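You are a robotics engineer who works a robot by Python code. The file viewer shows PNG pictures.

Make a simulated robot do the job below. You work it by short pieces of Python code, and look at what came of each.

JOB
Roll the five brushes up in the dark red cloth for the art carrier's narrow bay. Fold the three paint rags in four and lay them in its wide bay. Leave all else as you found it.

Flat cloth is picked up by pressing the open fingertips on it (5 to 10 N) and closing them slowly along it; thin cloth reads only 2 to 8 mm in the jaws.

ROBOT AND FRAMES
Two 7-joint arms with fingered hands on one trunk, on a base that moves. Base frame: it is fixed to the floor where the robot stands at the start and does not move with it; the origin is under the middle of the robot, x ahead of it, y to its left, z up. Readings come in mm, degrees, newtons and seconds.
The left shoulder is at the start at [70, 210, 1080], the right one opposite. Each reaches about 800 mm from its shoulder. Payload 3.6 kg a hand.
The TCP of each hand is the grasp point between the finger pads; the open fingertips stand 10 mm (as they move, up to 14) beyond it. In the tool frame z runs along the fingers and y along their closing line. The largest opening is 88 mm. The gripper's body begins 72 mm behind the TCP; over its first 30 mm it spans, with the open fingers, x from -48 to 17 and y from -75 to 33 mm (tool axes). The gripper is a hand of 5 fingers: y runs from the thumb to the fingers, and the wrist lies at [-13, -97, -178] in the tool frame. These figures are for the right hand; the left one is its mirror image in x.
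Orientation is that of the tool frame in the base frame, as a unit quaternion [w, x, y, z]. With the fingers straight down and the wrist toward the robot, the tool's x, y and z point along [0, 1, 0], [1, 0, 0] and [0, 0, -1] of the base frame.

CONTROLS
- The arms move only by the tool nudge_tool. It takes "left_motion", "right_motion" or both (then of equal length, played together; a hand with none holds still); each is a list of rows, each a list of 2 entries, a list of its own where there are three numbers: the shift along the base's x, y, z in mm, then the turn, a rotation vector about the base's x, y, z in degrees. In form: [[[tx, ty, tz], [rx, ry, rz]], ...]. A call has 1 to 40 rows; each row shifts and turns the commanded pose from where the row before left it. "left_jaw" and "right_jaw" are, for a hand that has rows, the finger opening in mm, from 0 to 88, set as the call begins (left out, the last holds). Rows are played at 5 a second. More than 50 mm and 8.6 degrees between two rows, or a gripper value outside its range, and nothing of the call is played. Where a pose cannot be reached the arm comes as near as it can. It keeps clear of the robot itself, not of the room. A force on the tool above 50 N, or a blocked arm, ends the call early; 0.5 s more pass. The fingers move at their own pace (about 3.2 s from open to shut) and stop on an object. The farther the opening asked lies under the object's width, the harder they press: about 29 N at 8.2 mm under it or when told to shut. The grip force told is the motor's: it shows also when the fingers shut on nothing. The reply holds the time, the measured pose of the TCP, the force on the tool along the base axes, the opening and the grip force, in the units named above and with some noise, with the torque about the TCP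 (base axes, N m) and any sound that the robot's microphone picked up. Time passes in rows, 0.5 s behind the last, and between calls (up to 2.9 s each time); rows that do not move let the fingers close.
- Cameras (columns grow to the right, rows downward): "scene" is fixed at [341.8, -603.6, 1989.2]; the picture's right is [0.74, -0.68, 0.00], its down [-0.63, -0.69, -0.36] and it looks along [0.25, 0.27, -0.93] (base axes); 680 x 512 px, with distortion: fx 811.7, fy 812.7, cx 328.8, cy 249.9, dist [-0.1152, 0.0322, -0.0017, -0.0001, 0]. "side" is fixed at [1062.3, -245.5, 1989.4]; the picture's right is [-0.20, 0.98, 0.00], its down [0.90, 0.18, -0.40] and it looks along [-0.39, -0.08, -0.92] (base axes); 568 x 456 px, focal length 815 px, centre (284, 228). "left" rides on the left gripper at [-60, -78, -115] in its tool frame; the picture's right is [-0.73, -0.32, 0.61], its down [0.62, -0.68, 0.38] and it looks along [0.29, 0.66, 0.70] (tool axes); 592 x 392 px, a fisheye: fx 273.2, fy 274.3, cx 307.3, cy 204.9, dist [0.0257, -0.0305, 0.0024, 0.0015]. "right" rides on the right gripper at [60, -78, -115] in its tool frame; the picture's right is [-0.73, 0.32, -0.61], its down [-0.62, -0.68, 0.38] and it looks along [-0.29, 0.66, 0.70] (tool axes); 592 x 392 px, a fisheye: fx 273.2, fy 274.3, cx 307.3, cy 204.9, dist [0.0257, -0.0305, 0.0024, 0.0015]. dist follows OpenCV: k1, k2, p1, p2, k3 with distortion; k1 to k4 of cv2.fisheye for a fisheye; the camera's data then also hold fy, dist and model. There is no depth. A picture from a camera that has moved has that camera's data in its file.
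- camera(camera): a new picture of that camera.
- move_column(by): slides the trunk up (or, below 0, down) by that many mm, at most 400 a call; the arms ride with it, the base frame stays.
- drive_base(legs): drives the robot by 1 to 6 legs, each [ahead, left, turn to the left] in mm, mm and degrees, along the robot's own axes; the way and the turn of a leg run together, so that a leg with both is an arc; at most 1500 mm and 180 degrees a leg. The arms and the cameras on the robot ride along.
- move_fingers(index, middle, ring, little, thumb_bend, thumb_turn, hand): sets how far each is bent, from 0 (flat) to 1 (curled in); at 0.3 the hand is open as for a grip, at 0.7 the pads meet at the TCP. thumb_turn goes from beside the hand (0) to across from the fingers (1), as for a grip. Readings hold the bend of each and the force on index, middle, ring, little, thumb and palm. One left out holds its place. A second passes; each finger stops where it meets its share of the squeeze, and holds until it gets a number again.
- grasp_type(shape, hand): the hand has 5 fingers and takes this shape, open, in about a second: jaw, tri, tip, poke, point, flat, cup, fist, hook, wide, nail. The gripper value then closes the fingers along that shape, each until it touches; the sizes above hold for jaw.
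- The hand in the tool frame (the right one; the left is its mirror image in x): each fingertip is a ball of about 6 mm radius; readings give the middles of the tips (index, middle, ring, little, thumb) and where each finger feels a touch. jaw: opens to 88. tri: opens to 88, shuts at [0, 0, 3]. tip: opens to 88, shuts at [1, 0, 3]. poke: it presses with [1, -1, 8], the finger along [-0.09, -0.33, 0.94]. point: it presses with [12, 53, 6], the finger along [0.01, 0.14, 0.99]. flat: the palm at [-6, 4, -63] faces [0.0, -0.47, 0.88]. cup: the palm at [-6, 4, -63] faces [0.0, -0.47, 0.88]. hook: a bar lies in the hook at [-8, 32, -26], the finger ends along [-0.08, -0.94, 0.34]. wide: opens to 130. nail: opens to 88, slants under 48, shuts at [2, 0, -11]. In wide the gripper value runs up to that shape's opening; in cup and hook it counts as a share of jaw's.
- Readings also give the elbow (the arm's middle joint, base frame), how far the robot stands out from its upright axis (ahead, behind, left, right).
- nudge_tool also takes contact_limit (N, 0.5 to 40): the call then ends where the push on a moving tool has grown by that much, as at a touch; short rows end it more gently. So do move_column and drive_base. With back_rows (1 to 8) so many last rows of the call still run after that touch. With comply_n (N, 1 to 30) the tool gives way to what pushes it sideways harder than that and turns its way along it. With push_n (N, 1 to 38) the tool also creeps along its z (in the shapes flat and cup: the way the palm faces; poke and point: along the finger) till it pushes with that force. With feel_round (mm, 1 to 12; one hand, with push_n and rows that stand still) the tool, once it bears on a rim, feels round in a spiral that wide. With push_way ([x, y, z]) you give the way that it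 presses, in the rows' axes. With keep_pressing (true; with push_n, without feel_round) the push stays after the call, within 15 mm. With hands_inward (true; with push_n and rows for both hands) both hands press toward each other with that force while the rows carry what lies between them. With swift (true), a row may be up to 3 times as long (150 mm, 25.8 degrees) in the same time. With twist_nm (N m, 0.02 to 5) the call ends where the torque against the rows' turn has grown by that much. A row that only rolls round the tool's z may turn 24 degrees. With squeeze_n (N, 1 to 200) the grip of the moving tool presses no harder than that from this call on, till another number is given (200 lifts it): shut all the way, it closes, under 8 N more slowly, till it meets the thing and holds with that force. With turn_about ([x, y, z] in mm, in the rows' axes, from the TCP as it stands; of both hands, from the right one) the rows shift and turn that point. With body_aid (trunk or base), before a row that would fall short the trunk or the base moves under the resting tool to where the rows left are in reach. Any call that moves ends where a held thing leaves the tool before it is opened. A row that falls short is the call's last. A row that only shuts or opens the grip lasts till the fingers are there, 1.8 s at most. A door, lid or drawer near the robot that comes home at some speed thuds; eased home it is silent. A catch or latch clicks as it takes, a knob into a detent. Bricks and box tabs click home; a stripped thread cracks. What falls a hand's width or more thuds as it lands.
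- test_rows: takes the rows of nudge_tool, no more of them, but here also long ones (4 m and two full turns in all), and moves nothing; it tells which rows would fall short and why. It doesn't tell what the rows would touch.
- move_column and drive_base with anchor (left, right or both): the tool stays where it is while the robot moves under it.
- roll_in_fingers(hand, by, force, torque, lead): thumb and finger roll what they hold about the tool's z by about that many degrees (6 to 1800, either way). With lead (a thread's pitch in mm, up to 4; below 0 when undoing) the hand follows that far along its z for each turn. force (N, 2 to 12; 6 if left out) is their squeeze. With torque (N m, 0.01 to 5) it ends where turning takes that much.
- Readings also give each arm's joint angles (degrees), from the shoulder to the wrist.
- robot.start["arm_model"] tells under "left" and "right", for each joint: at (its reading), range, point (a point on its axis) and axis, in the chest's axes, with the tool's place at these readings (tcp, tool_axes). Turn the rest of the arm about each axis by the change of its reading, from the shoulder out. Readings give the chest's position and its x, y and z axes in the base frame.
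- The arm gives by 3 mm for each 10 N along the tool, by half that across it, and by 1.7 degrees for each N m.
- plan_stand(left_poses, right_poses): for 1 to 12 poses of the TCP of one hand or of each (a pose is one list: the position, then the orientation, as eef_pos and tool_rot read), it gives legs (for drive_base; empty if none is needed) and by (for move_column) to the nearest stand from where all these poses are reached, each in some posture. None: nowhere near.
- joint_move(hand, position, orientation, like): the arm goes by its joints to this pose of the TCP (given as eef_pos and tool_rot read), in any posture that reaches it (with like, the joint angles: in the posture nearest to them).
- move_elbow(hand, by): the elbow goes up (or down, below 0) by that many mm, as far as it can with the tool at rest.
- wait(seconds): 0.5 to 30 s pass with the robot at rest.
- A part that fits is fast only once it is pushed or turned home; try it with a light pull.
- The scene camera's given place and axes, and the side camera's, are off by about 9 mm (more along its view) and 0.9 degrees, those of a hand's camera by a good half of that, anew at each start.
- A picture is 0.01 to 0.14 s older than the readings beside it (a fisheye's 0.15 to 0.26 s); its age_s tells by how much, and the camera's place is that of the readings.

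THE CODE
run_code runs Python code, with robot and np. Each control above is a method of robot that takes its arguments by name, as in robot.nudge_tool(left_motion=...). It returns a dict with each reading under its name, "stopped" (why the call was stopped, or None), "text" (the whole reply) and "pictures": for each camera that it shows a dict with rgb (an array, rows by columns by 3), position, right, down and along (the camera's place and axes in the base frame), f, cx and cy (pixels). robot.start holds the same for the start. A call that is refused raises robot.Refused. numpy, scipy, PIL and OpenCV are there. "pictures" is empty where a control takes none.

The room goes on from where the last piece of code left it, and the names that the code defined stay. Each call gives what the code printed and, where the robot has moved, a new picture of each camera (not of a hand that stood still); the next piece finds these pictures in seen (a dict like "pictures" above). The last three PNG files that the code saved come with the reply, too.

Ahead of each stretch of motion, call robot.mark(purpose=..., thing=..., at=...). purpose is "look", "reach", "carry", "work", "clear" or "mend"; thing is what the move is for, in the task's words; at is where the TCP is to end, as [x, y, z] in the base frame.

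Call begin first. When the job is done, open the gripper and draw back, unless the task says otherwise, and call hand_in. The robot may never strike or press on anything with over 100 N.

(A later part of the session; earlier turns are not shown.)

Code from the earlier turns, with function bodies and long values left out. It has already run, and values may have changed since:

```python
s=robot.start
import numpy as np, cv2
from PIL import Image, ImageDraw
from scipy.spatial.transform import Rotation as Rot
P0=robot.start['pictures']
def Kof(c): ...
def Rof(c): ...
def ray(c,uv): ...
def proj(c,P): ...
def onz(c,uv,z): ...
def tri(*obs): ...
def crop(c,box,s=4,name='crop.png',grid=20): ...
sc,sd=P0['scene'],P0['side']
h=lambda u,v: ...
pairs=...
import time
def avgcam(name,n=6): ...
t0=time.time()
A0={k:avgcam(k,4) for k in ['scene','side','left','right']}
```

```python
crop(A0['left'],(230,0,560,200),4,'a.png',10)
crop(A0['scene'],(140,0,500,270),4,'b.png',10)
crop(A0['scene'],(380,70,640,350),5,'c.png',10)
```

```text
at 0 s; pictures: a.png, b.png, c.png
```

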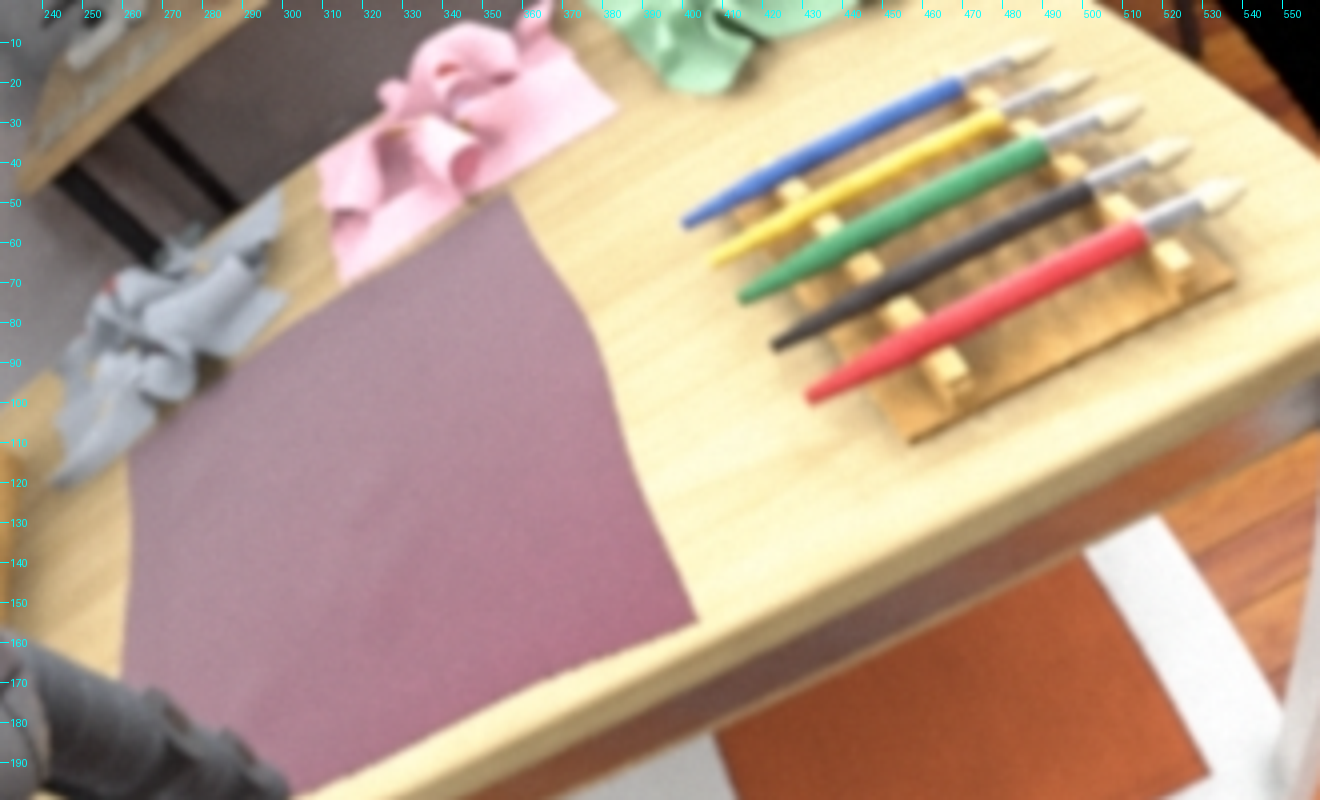

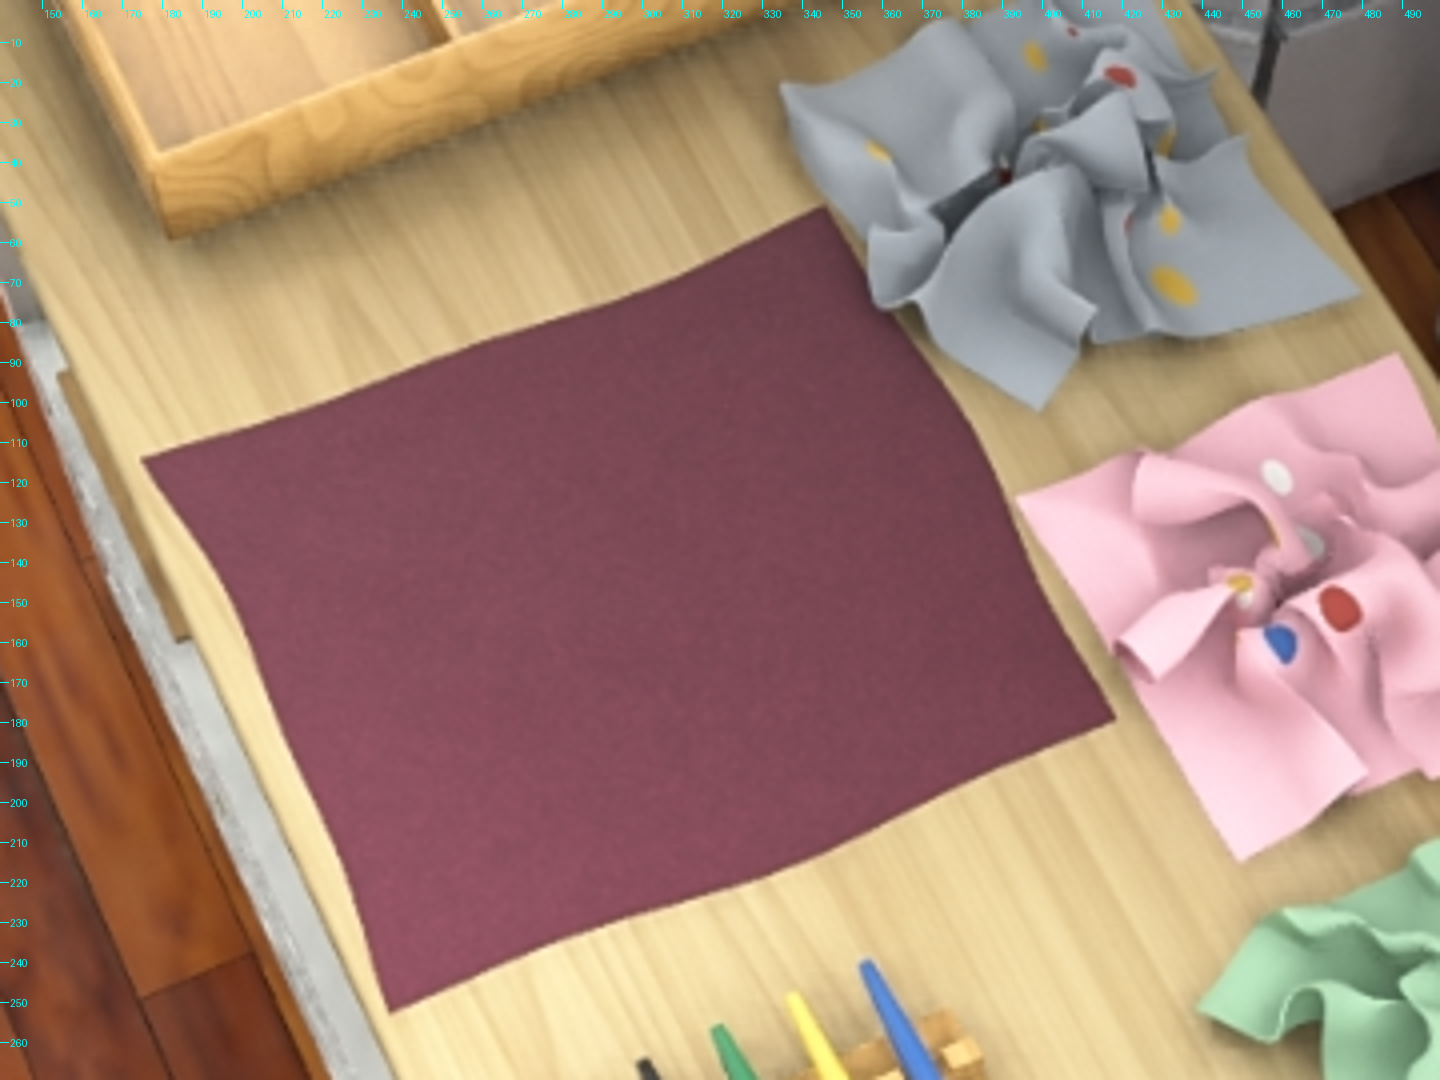

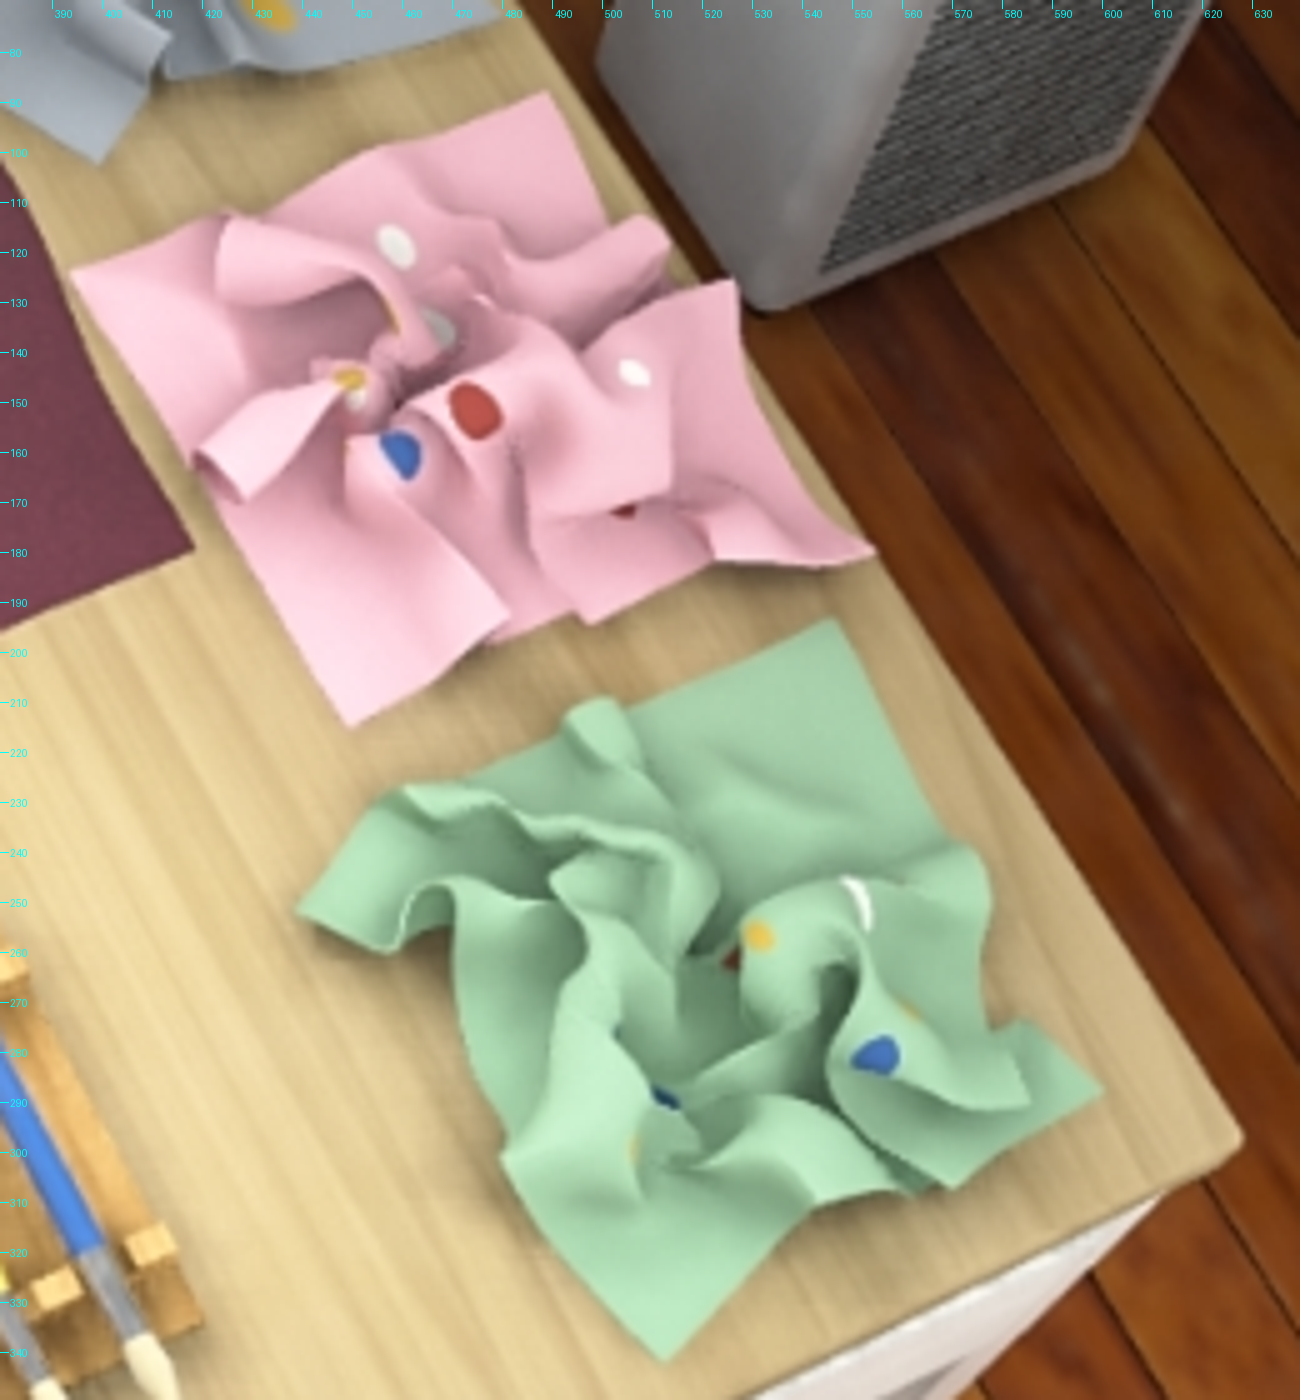

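```python
from scipy.optimize import least_squares
def cp(box,s): return lambda x,y:(box[0]+x/s-.5,box[1]+y/s-.5)
Sa=cp((230,200),5);Sb=cp((140,0),4);Sc=cp((380,70),5);Db=cp((170,140),5);Rc=cp((150,0),5);La=cp((230,0),4)
VIEWS={k:A0[k] for k in A0}   # view name -> picture
MOUNT={k:k for k in A0}
OBS=[]
cols=['red','black','green','yellow','blue']
def add(view,f,names,pts):
    for n,p in zip(names,pts): OBS.append((view,n,f(*p)))
E=[c+'_end' for c in cols];T=[c+'_tip' for c in cols];J=[c+'_j' for c in cols]
add('scene',Sa,E,[(258,365),(353,325),(446,282),(540,241),(631,201)])
add('scene',Sa,T,[(537,942),(635,897),(732,851),(829,805),(924,761)])
add('scene',Sa,J,[(457,780),(554,733),(650,688),(747,647),(842,600)])
PA=[f'pa{i}' for i in range(6)];PB=[f'pb{i}' for i in range(6)]
add('scene',Sa,PA,[(281,528),(378,485),(473,442),(566,400),(659,358),(752,317)])
add('scene',Sa,PB,[(421,817),(519,772),(615,727),(711,682),(806,638),(901,595)])
add('side',Db,E,[(889,564),(842,651),(795,738),(747,829),(698,921)])
add('side',Db,T,[(318,288),(267,373),(215,455),(164,541),(111,624)])
add('side',Db,J,[(472,362),(421,446),(370,530),(321,619),(268,704)])
add('side',Db,PA,[(765,458),(718,543),(670,629),(620,717),(572,806),(520,897)])
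add('side',Db,PB,[(482,320),(432,403),(381,487),(330,572),(279,659),(226,748)])
add('side',Db,['F_cNR'],[(1151,561)])
add('side',lambda x,y:(x/2-.5,y/2-.5),['F_cFR','F_pNR','F_gNR'],[(601,875),(492,838),(232,675)])
add('right',Rc,E,[(313,343),(385,333),(451,322),(511,316),(566,309)])
add('right',Rc,T,[(671,828),(729,790),(783,757),(827,729),(869,703)])
add('right',Rc,J,[(562,678),(625,650),(686,624),(738,608),(785,588)])
add('right',Rc,['F_cNR','F_cFR','F_pNR','F_pNL','F_gNR','pFR','pa0','pb0','F_tFR'],[(82,279),(668,237),(781,349),(566,99),(1049,724),(989,343),(355,463),(537,713),(1190,660)])
add('left',La,E,[(808,399),(773,347),(739,299),(710,263),(683,224)])
add('left',La,T,[(1243,187),(1192,145),(1141,106),(1094,77),(1052,47)])
add('left',La,J,[(1142,232),(1090,190),(1044,147),(1002,117),(963,85)])
add('left',La,['F_cNR','F_cFR','F_pNR','F_pNL','yNR','F_yFR','yNL'],[(699,623),(510,192),(619,106),(343,285),(290,297),(279,187),(52,484)])
add('scene',Sb,['F_cFR','F_cNR','F_pNL','F_pNR','yNR','F_yFR','yNL'],[(1117,718),(390,1014),(1016,497),(1241,862),(1039,411),(1362,292),(781,83)])
add('scene',Sc,['pFR','F_gNR','F_tFR'],[(877,551),(665,1361),(1245,1140)])
CORR={k:np.zeros(6) for k in A0}
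def fix(c,name,corr=None):
    x=(CORR[name] if corr is None else corr); c=dict(c); R=Rof(c)
    U,_,V=np.linalg.svd(R);R=U@V
    c['position']=np.array(c['position'])+x[:3]@R
    R2=Rot.from_rotvec(np.radians(x[3:])).as_matrix()@R
    c['right'],c['down'],c['along']=R2; return c
def bundle(extra=None,zt0=775):
    names=sorted({n for _,n,_ in OBS}); cams=['scene','side','left','right']
    X0=np.array([tri(*[(fix(VIEWS[v],MOUNT[v]),uv) for v,m,uv in OBS if m==n])[0] for n in names])
    byv={v:([names.index(n) for w,n,_ in OBS if w==v],np.array([uv for w,_,uv in OBS if w==v])) for v in {o[0] for o in OBS}}
    fl=[i for i,n in enumerate(names) if n.startswith('F_')]
    def res(p):
        C=dict(zip(cams,p[:24].reshape(4,6))); zt=p[24]; X=p[25:].reshape(-1,3); r=[]
        for v,(idx,uv) in byv.items(): r.append(((proj(fix(VIEWS[v],MOUNT[v],C[MOUNT[v]]),X[idx])-uv)/0.5).ravel())
        for k in cams:
            s=1 if k in('scene','side') else .55
            r.append(C[k]/(s*np.array([4.5,4.5,7,.52,.52,.52])))
        r.append((X[fl,2]-zt-1)/1.0)
        for grp in (PA+PB,):
            z=X[[names.index(n) for n in grp],2]; r.append((z-z.mean())/.5)
        if extra: r.append(extra(dict(zip(names,X)),zt,C))
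        return np.concatenate(r)
    o=least_squares(res,np.r_[np.concatenate([CORR[k] for k in cams]),zt0,X0.ravel()],loss='soft_l1',f_scale=2)
    for k,x in zip(cams,o.x[:24].reshape(4,6)): CORR[k]=x
    cov=np.linalg.inv(o.jac.T@o.jac); sd_=np.sqrt(np.diag(cov))
    print('cost',o.cost,len(o.fun),'zt',o.x[24],sd_[24], 'pt sd',sd_[25:28])
    return dict(zip(names,o.x[25:].reshape(-1,3))),o.x[24]
X,zt=bundle()
for k in CORR: print(k,np.round(CORR[k],2).tolist())
for n in X: print(n,X[n])
```

```text
cost 34.62955540466436 271 zt 795.6127804375723 3.7731393289798505 pt sd [4.3 2.8 3.8]
scene [1.5, -3.27, -2.25, -0.9, -0.03, -0.12]
side [1.11, 2.99, 10.28, 0.22, -0.59, -0.51]
left [-1.47, -1.63, 1.71, -0.1, -0.14, -0.01]
right [-0.5, 3.39, -4.43, -0.31, -0.21, 0.44]
F_cFR [ 872.5 -249.7  795.8]
F_cNR [ 565.3 -146.4  796.5]
F_gNR [ 780.1 -545.   796.8]
F_pNL [ 915.1 -147.5  797.3]
F_pNR [ 862.2 -330.7  797.4]
F_tFR [ 969.4 -623.2  795.9]
F_yFR [1101.9 -174.6  796.6]
black_end [ 620.9 -236.6  818.5]
black_j [ 578.  -374.7  818.4]
black_tip [ 562.  -427.7  817.5]
blue_end [ 712.8 -265.   818.9]
blue_j [ 669.7 -403.9  818.4]
blue_tip [ 653.4 -455.7  817.5]
green_end [ 651.5 -246.   819.5]
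green_j [ 608.5 -384.5  819.7]
green_tip [ 592.7 -437.1  818.3]
pFR [1027.3 -408.6  816.8]
pa0 [ 561.3 -270.2  816.1]
pa1 [ 592.2 -279.9  816.1]
pa2 [ 622.8 -289.4  816.1]
pa3 [ 653.4 -299.   816.1]
pa4 [ 683.9 -308.3  816.1]
pa5 [ 714.6 -318.1  816.1]
pb0 [ 531.5 -366.   816. ]
pb1 [ 562.4 -375.5  816.1]
pb2 [ 593.1 -385.1  816.1]
pb3 [ 623.7 -394.7  816.1]
pb4 [ 654.4 -404.1  816.1]
pb5 [ 685.1 -413.9  816.1]
red_end [ 590.3 -226.9  818.8]
red_j [ 547.  -365.6  819.2]
red_tip [ 531.2 -418.2  818.1]
yNL [983.4  74.  808. ]
yNR [ 953.1 -121.8  796.1]
yellow_end [ 682.4 -255.3  818.2]
yellow_j [ 639.3 -394.4  817.5]
yellow_tip [ 623.5 -446.2  816.9]
at 0 s; pictures: none, as the robot has not moved
```

```python
d=X['pa5']-X['pa0']+X['pb5']-X['pb0']; print(np.degrees(np.arctan2(d[1],d[0])))
sc=fix(A0['scene'],'scene'); sd=fix(A0['side'],'side')
e=onz(sc,[Sa(440,1185),Sa(60,330),Sb(170,628),Sb(5,215)],zt); print(e); d=e[-1]-e[0]; print(np.degrees(np.arctan2(d[1],d[0]))-90)
TH=np.radians(-17.3); ZT=796.
RT=Rot.from_euler('z',TH).as_matrix()
def W(p): # table frame (u,v,h) -> base
    p=np.array(p,float); return p@RT.T+np.array([0,0,ZT])
def Tb(p): return (np.array(p,float)-np.array([0,0,ZT]))@RT
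def ortho(c,ur=(500,1200),vr=(-400,700),h=0,s=1.2,name='o.png',grid=50,marks=()):
    us=np.arange(ur[1],ur[0],-1/s); vs=np.arange(vr[1],vr[0],-1/s)
    U,V=np.meshgrid(us,vs,indexing='ij')
    Pw=W(np.c_[U.ravel(),V.ravel(),np.full(U.size,h)])
    uv=proj(c,Pw).reshape(U.shape+(2,)).astype(np.float32)
    img=cv2.remap(c['rgb'],uv[...,0],uv[...,1],cv2.INTER_CUBIC)
    im=Image.fromarray(img); d=ImageDraw.Draw(im,'RGBA')
    if grid:
        for u in range(int(np.ceil(ur[0]/grid))*grid,ur[1],grid):
            y=(ur[1]-u)*s; d.line([(0,y),(im.width,y)],fill=(0,255,255,70)); d.text((2,y-11),str(u),fill='blue')
        for v in range(int(np.ceil(vr[0]/grid))*grid,vr[1],grid):
            x=(vr[1]-v)*s; d.line([(x,0),(x,im.height)],fill=(0,255,255,70)); d.text((x+2,2),str(v),fill='blue')
    for m in marks:
        x=(vr[1]-m[1])*s;y=(ur[1]-m[0])*s; d.ellipse([x-3,y-3,x+3,y+3],outline='red')
    if name: im.save(name)
    return im
ortho(sc,name='a.png'); ortho(fix(A0['left'],'left'),vr=(-400,900),s=1,name='b.png')
for n in X: print(n,Tb(X[n]))
print(Tb(e))
```

```text
-17.339374885501396
[[ 464.4 -447.9  795.6]
 [ 557.1 -167.9  795.6]
 [ 610.2   49.8  795.6]
 [ 686.7  266.1  795.6]]
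-17.295772079129094
F_cFR [907.3  21.   -0.2]
F_cNR [583.3  28.3   0.5]
F_gNR [ 906.9 -288.3    0.8]
F_pNL [917.6 131.3   1.3]
F_pNR [921.5 -59.4   1.4]
F_tFR [1110.9 -306.8   -0.1]
F_yFR [1104.   161.     0.6]
black_end [663.2 -41.3  22.5]
black_j [ 663.3 -185.9   22.4]
black_tip [ 663.8 -241.2   21.5]
blue_end [759.4 -41.   22.9]
blue_j [ 759.5 -186.4   22.4]
blue_tip [ 759.4 -240.7   21.5]
green_end [695.2 -41.2  23.5]
green_j [ 695.4 -186.2   23.7]
green_tip [ 695.9 -241.1   22.3]
pFR [1102.3  -84.6   20.8]
pa0 [616.3 -91.   20.1]
pa1 [648.6 -91.1  20.1]
pa2 [680.7 -91.1  20.1]
pa3 [712.8 -91.2  20.1]
pa4 [744.6 -91.   20.1]
pa5 [776.8 -91.3  20.1]
pb0 [ 616.4 -191.4   20. ]
pb1 [ 648.7 -191.3   20.1]
pb2 [ 680.8 -191.4   20.1]
pb3 [ 712.9 -191.3   20.1]
pb4 [ 744.9 -191.2   20.1]
pb5 [ 777.2 -191.4   20.1]
red_end [631.  -41.1  22.8]
red_j [ 630.9 -186.4   23.2]
red_tip [ 631.5 -241.3   22.1]
yNL [916.9 363.1  12. ]
yNR [946.2 167.1   0.1]
yellow_end [727.4 -40.9  22.2]
yellow_j [ 727.6 -186.5   21.5]
yellow_tip [ 728.  -240.6   20.9]
[[ 576.6 -289.6   -0.4]
 [ 581.8    5.3   -0.4]
 [ 567.8  229.    -0.4]
 [ 576.5  458.3   -0.4]]
at 0 s; pictures: a.png, b.png
```

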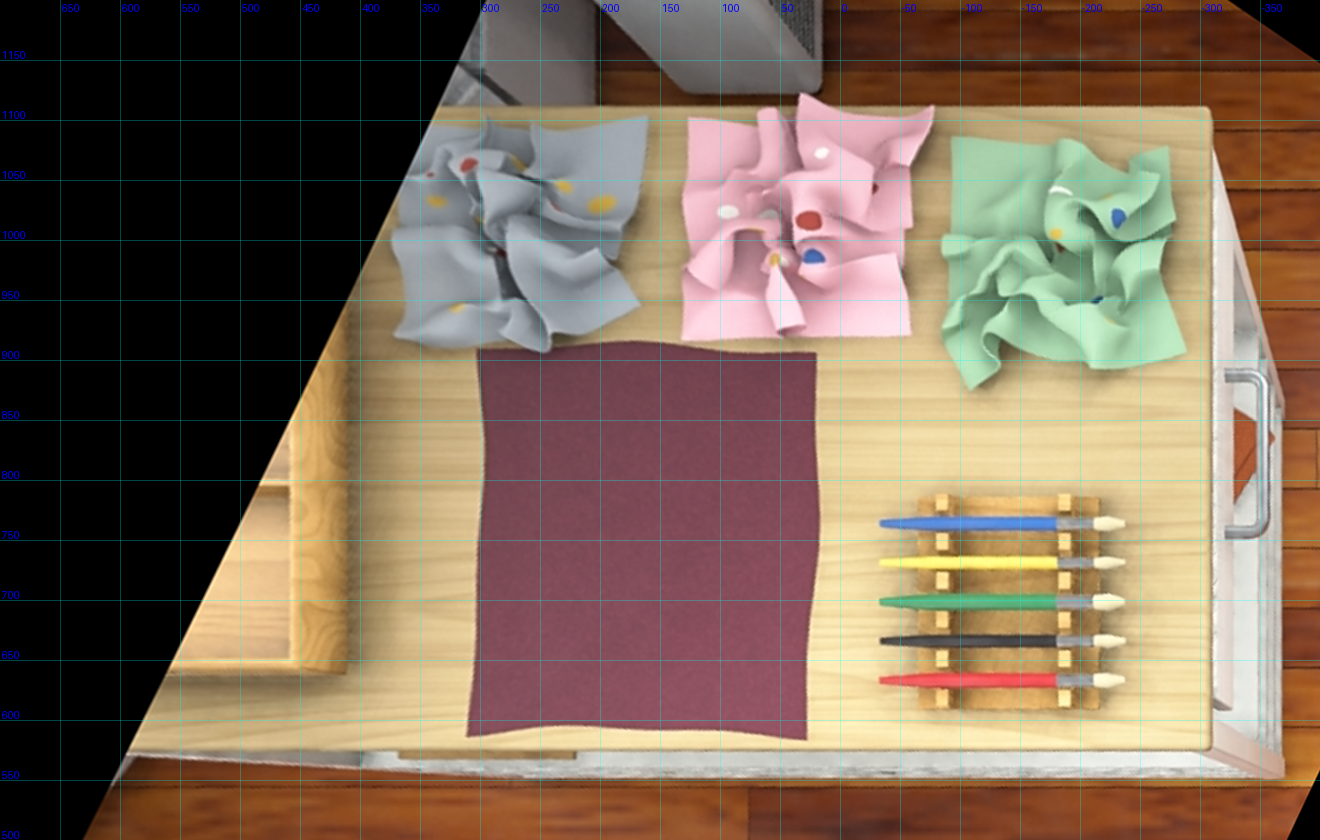

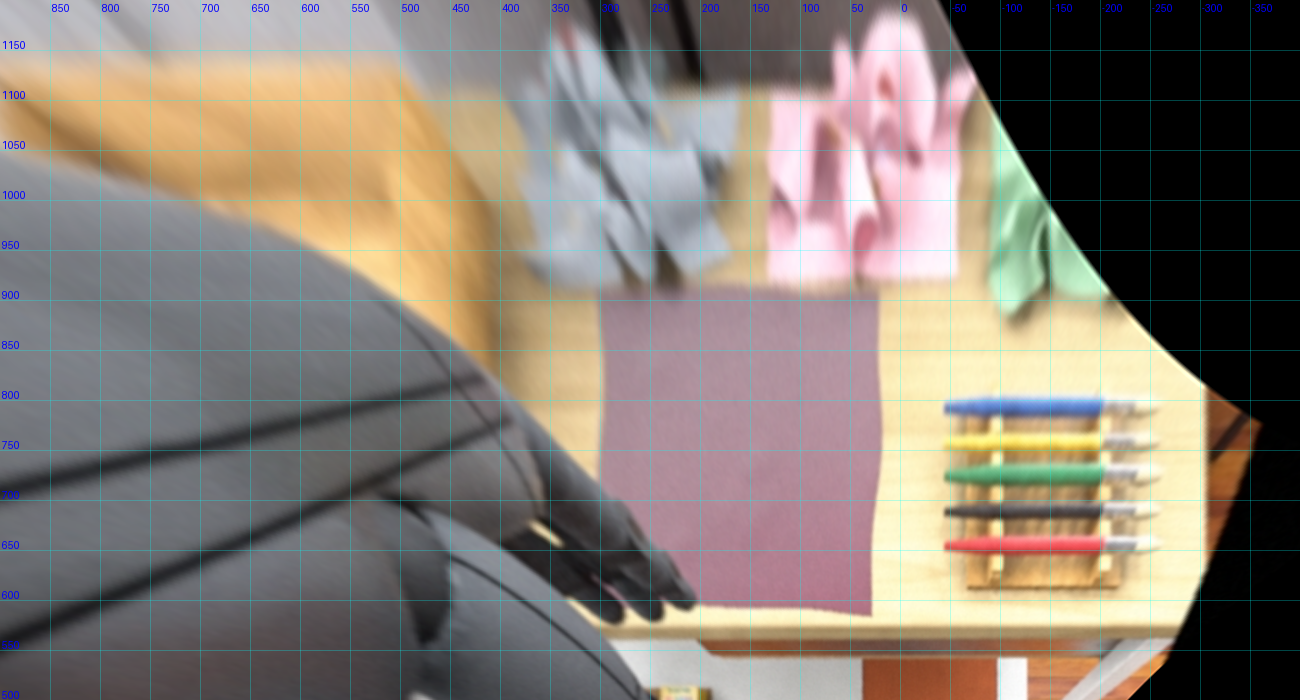

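```python
AM=robot.start['arm_model']
def fk(hand,q,full=False):
    m=AM[hand]; R=np.eye(3); t=np.zeros(3); pts=[];axs=[]
    for i in range(7):
        a=np.array(m['axis'][i]);a/=np.linalg.norm(a); p=np.array(m['point'][i])
        pts.append(R@p+t); axs.append(R@a)
        Ri=Rot.from_rotvec(a*np.radians(q[i]-m['at'][i])).as_matrix()
        t=R@(p-Ri@p)+t; R=R@Ri
    P=R@np.array(m['tcp'])+t; Rt=R@np.array(m['tool_axes']).T
    return (P,Rt,np.array(pts),np.array(axs)) if full else (P,Rt)
R0=np.array([[0,1,0],[1,0,0],[0,0,-1.]]).T
def ori(pitch=0,yaw=0,roll=0): # in table frame; pitch>0: fingers point back to the robot
    return Rot.from_euler('z',yaw,degrees=True).as_matrix()@Rot.from_euler('y',pitch,degrees=True).as_matrix()@Rot.from_euler('x',roll,degrees=True).as_matrix()@R0
def ik(hand,P,Rt,q0,wm=0.05):
    rg=np.array(AM[hand]['range']); mid=rg.mean(1); hw=(rg[:,1]-rg[:,0])/2
    def r(q):
        p,R=fk(hand,q); return np.r_[p-P,np.degrees(Rot.from_matrix(R@Rt.T).as_rotvec())*3,wm*10*((q-mid)/hw)**3]
    o=least_squares(r,np.clip(q0,rg[:,0]+.1,rg[:,1]-.1),bounds=(rg[:,0],rg[:,1]),max_nfev=60)
    return o.x,np.linalg.norm(o.fun[:6]),np.min(np.minimum(o.x-rg[:,0],rg[:,1]-o.x))
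qR=np.array([0,40,50,90,80,-50,20.])
tests={'brush1':((631,-141,25),0,0),'put':((670,165,10),0,0),'edge':((605,90,8),0,0),'roll-':((690,105,15),-40,0),'roll+':((700,105,20),55,0),'ragR':((930,-50,8),0,0),'ragRup':((850,30,290),-20,0),'near':((610,30,20),0,0)}
for ub in (180,250):
  for zc in (1080,1180,1280):
    out=[]
    for n,(p,ph,yw) in tests.items():
        Pc=np.array([p[0]-ub,p[1]-165,p[2]+ZT-zc])
        q,e,mg=ik('right',Pc,ori(ph,yw),qR); out.append(f'{n}:{e:.0f}/{mg:.0f}')
    print(ub,zc,' '.join(out))
# base extents from the side camera
for hh in (250,300,350): print(hh,onz(sd,[(440,217),(366,170),(551,170)],hh).round().tolist())
print(onz(sd,[(440,252),(480,255),(357,190)],40).round())
print(Tb([0,0,ZT]))
```

```text
180 1080 brush1:0/16 put:28/0 edge:0/8 roll-:0/21 roll+:0/0 ragR:0/27 ragRup:0/20 near:0/9
180 1180 brush1:0/19 put:0/1 edge:0/0 roll-:0/18 roll+:0/0 ragR:13/9 ragRup:0/12 near:0/0
180 1280 brush1:0/27 put:0/12 edge:0/16 roll-:0/8 roll+:16/4 ragR:48/9 ragRup:0/13 near:0/16
250 1080 brush1:0/3 put:29/0 edge:22/0 roll-:0/13 roll+:0/7 ragR:0/24 ragRup:0/14 near:15/0
250 1180 brush1:0/13 put:0/1 edge:0/3 roll-:0/17 roll+:0/9 ragR:0/27 ragRup:0/10 near:0/0
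250 1280 brush1:0/28 put:0/15 edge:0/17 roll-:0/10 roll+:0/8 ragR:0/24 ragRup:0/4 near:0/17
250 [[232.0, -20.0, 250.0], [143.0, -207.0, 250.0], [60.0, 227.0, 250.0]]
300 [[256.0, -26.0, 300.0], [169.0, -208.0, 300.0], [89.0, 214.0, 300.0]]
350 [[280.0, -33.0, 350.0], [196.0, -209.0, 350.0], [118.0, 200.0, 350.0]]
[[ 230.   18.   40.]
 [ 219.  120.   40.]
 [  95. -217.   40.]]
[0. 0. 0.]
at 0 s; pictures: none, as the robot has not moved
```

```python
print(fk('left',AM['right']['at'])[0],fk('right',AM['right']['at'])[0])
rng=np.random.default_rng(0)
def allik(hand,p,R,ub=250,vb=165,zc=1280,n=14):
    Pc=np.array([p[0]-ub,p[1]-vb,p[2]+ZT-zc]); rg=np.array(AM[hand]['range']); S=[]
    for i in range(n):
        q,e,mg=ik(hand,Pc,R,rng.uniform(rg[:,0],rg[:,1]))
        if e<1 and not any(np.abs(q-s[0]).max()<15 for s in S): S.append((q,mg,fk(hand,q,True)[2][3]))
    return S
for hand,p,R in [('right',(631,-141,25),ori()),('right',(670,165,10),ori()),('left',(605,240,8),ori()),('left',(700,225,20),ori(55)),('left',(700,225,20),ori(-40)),('left',(620,420,200),ori())]:
    print(hand,p)
    for s_ in allik(hand,p,R): print('   ',s_[0].round(),round(s_[1]),s_[2].round())
```

```text
[312.2 424.2 -95.6] [ 312.3 -421.   -94.2]
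right (631, -141, 25)
    [  53.   72. -109.  115.   -2.  -42.   97.] 29 [ 161. -491.  -79.]
    [  83.  -15.  146.  115.  -16.  -70. -140.] 1 [ 363. -142.  -61.]
    [ -16.   -0.   21.  115. -161.   65.  159.] 3 [  10. -219. -302.]
    [ -19.   49.  -14.  115. -164.   48. -142.] 0 [  26. -434. -205.]
    [-21.  16.  10. 115.  20. -59.  -3.] 22 [  -8. -297. -285.]
    [ 11.  70. -60. 115.   5. -43.  76.] 29 [ 108. -489. -121.]
right (670, 165, 10)
    [ -5.  -8. -29.  98. -28. -64.  30.] 15 [  66. -151. -302.]
    [  73.    9. -130.   98.   23.  -69.  125.] 12 [ 356. -234. -108.]
    [  66.   13. -122.   98. -161.   72.  -63.] 3 [ 341. -256. -135.]
    [ 23.  18. -69.  98.  -7. -77.  71.] 4 [ 198. -276. -271.]
left (605, 240, 8)
    [ -2.  24. -49. 114. -17. -72.  57.] 9 [  76.  317. -290.]
    [ 22.  35. -78. 114.  -8. -77.  82.] 4 [ 175.  363. -246.]
left (700, 225, 20)
    [  69.    8. -114.   50.  104.  -70.   40.] 11 [ 351.  228. -122.]
    [  69.    8. -115.   50.  -75.   69. -140.] 12 [ 352.  227. -120.]
left (700, 225, 20)
    [  7.  23. -64.  92. -66. -59. 100.] 22 [ 119.  308. -289.]
    [-18.  -5. -20.  92. -97. -20.  91.] 18 [   3.  176. -299.]
    [  2.  20. -56.  92. 110.  53. -83.] 28 [  96.  295. -296.]
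    [-19. -11. -14.  92.  72.  14. -84.] 12 [  -4.  147. -292.]
    [-21. -17.  -8.  92.  51.   8. -68.] 6 [  -7.  119. -284.]
    [ -6.  13. -43.  92. -78. -42.  93.] 36 [  56.  263. -304.]
left (620, 420, 200)
at 0 s; pictures: none, as the robot has not moved
```

```python
ST=dict(robot.start)
def upd(r,show=True):
    global ST
    ST={**ST,**{k:v for k,v in r.items() if k!='pictures'}}
    if show: brief(r)
    return r
def pose(hand):
    q=ST[hand+'_tool_rot']; R=Rot.from_quat([q[1],q[2],q[3],q[0]]).as_matrix()
    return Tb(ST[hand+'_eef_pos']),RT.T@R
def ypr(R): 
    e=Rot.from_matrix(R@R0.T).as_euler('ZYX',degrees=True); return np.array([e[1],e[0],e[2]])
def brief(r,hands=('left','right')):
    print('t',r.get('t'),'stopped',r.get('stopped'))
    for hd in hands:
        p,R=pose(hd)
        print(f" {hd[0].upper()} p",p,'pyr',ypr(R),'F',np.array(ST[hd+'_contact_force'])@RT,'w',ST[hd+'_gripper_width'],'g',ST[hd+'_gripper_force'],'ff',ST[hd+'_finger forces'],'q',np.round(ST[hd+'_joint angles']).astype(int).tolist())
    ex=[l for l in r['text'].split('\n') if not l.startswith(('left_','right_','t:','trunk','robot x','stands','chest'))]
    if ex: print(' ',ex)
def quat(R):
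    q=Rot.from_matrix(RT@R).as_quat(); return [float(q[3]),float(q[0]),float(q[1]),float(q[2])]
def mark(purpose,thing,p): robot.mark(purpose=purpose,thing=thing,at=[float(x) for x in W(p)])
mark('reach','the brushes',(565,-259,388))
r=upd(robot.drive_base(legs=[[273,126,-17.3]]))
print(r['robot x, y, heading'],Tb([*r['robot x, y, heading'][:2],ZT]))
r=upd(robot.move_column(by=200))
print(r['chest position'],r['chest axes'])
```

```text
t 2.5 stopped None
 L p [659.1 113.  183.7] pyr [0.3 0.1 0.1] F [-0.3 -0.5  0.6] w 87.8 g 0.0 ff [0.1, 0.0, 0.0, 0.1, 0.0, 0.0] q [134, 8, -112, 119, 86, -68, 111]
 R p [ 566.  -260.2  187.3] pyr [ 0.2 -0.1  0.1] F [-0.2 -0.5  0. ] w 87.6 g 0.1 ff [0.1, 0.0, 0.0, 0.0, 0.0, 0.1] q [-64, 62, 92, 135, 88, -81, 18]
[289.1, 80.9, -17.3] [252.  163.2   0. ]
t 5.5 stopped None
 L p [658.6 112.1 383.6] pyr [0.2 0.1 0.1] F [-0.   0.1  0. ] w 87.8 g 0.0 ff [0.0, 0.0, 0.1, 0.0, 0.0, 0.0] q [134, 8, -112, 119, 86, -69, 111]
 R p [ 565.4 -260.7  386.5] pyr [ 0.1 -0.1  0.1] F [ 0.1  0.6 -0.7] w 87.6 g 0.0 ff [0.0, 0.0, 0.0, 0.0, 0.0, 0.1] q [-64, 62, 92, 136, 88, -81, 18]
[289.2, 79.6, 1280.5] [[0.9543, -0.2988, -0.0015], [0.2988, 0.9543, 0.0017], [0.0009, -0.0021, 1.0]]
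at 5 s; pictures: scene, right, left, side
```

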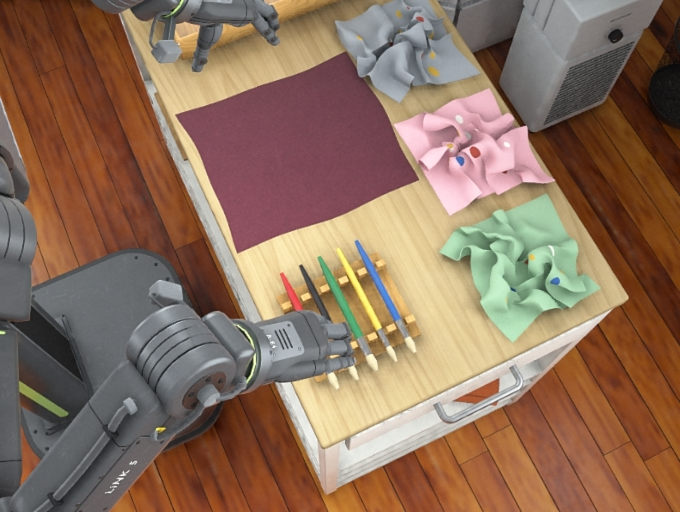

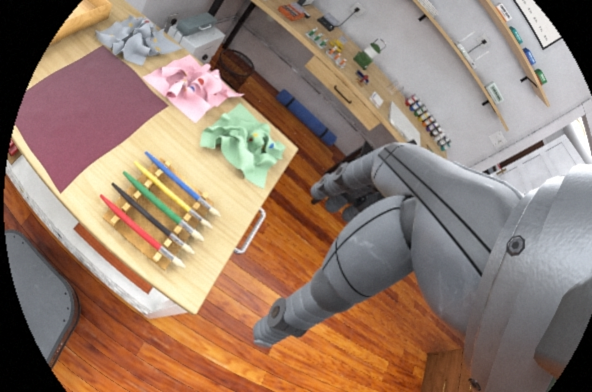

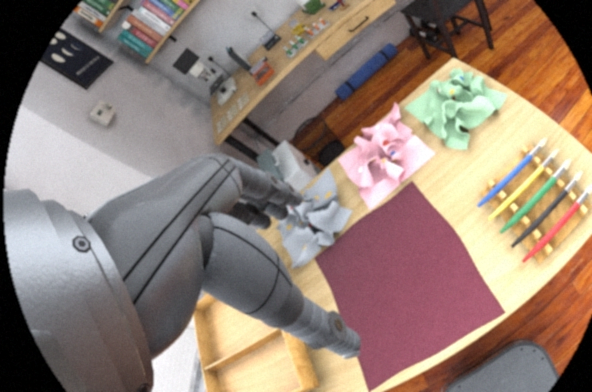

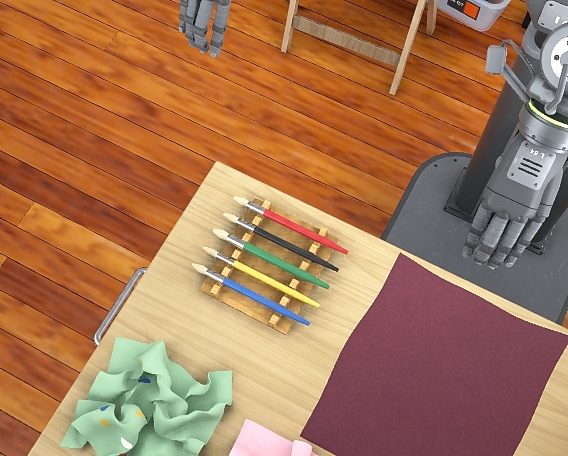

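```python
A1={k:avgcam(k,3) for k in ['left','right']}
ortho(fix(A1['left'],'left'),vr=(-350,850),s=1.1,name='a.png')
crop(A1['left'],(330,60,592,392),4,'b.png',10)
crop(A1['right'],(10,10,310,320),4,'c.png',10)
```

```text
at 5 s; pictures: a.png, b.png, c.png
```

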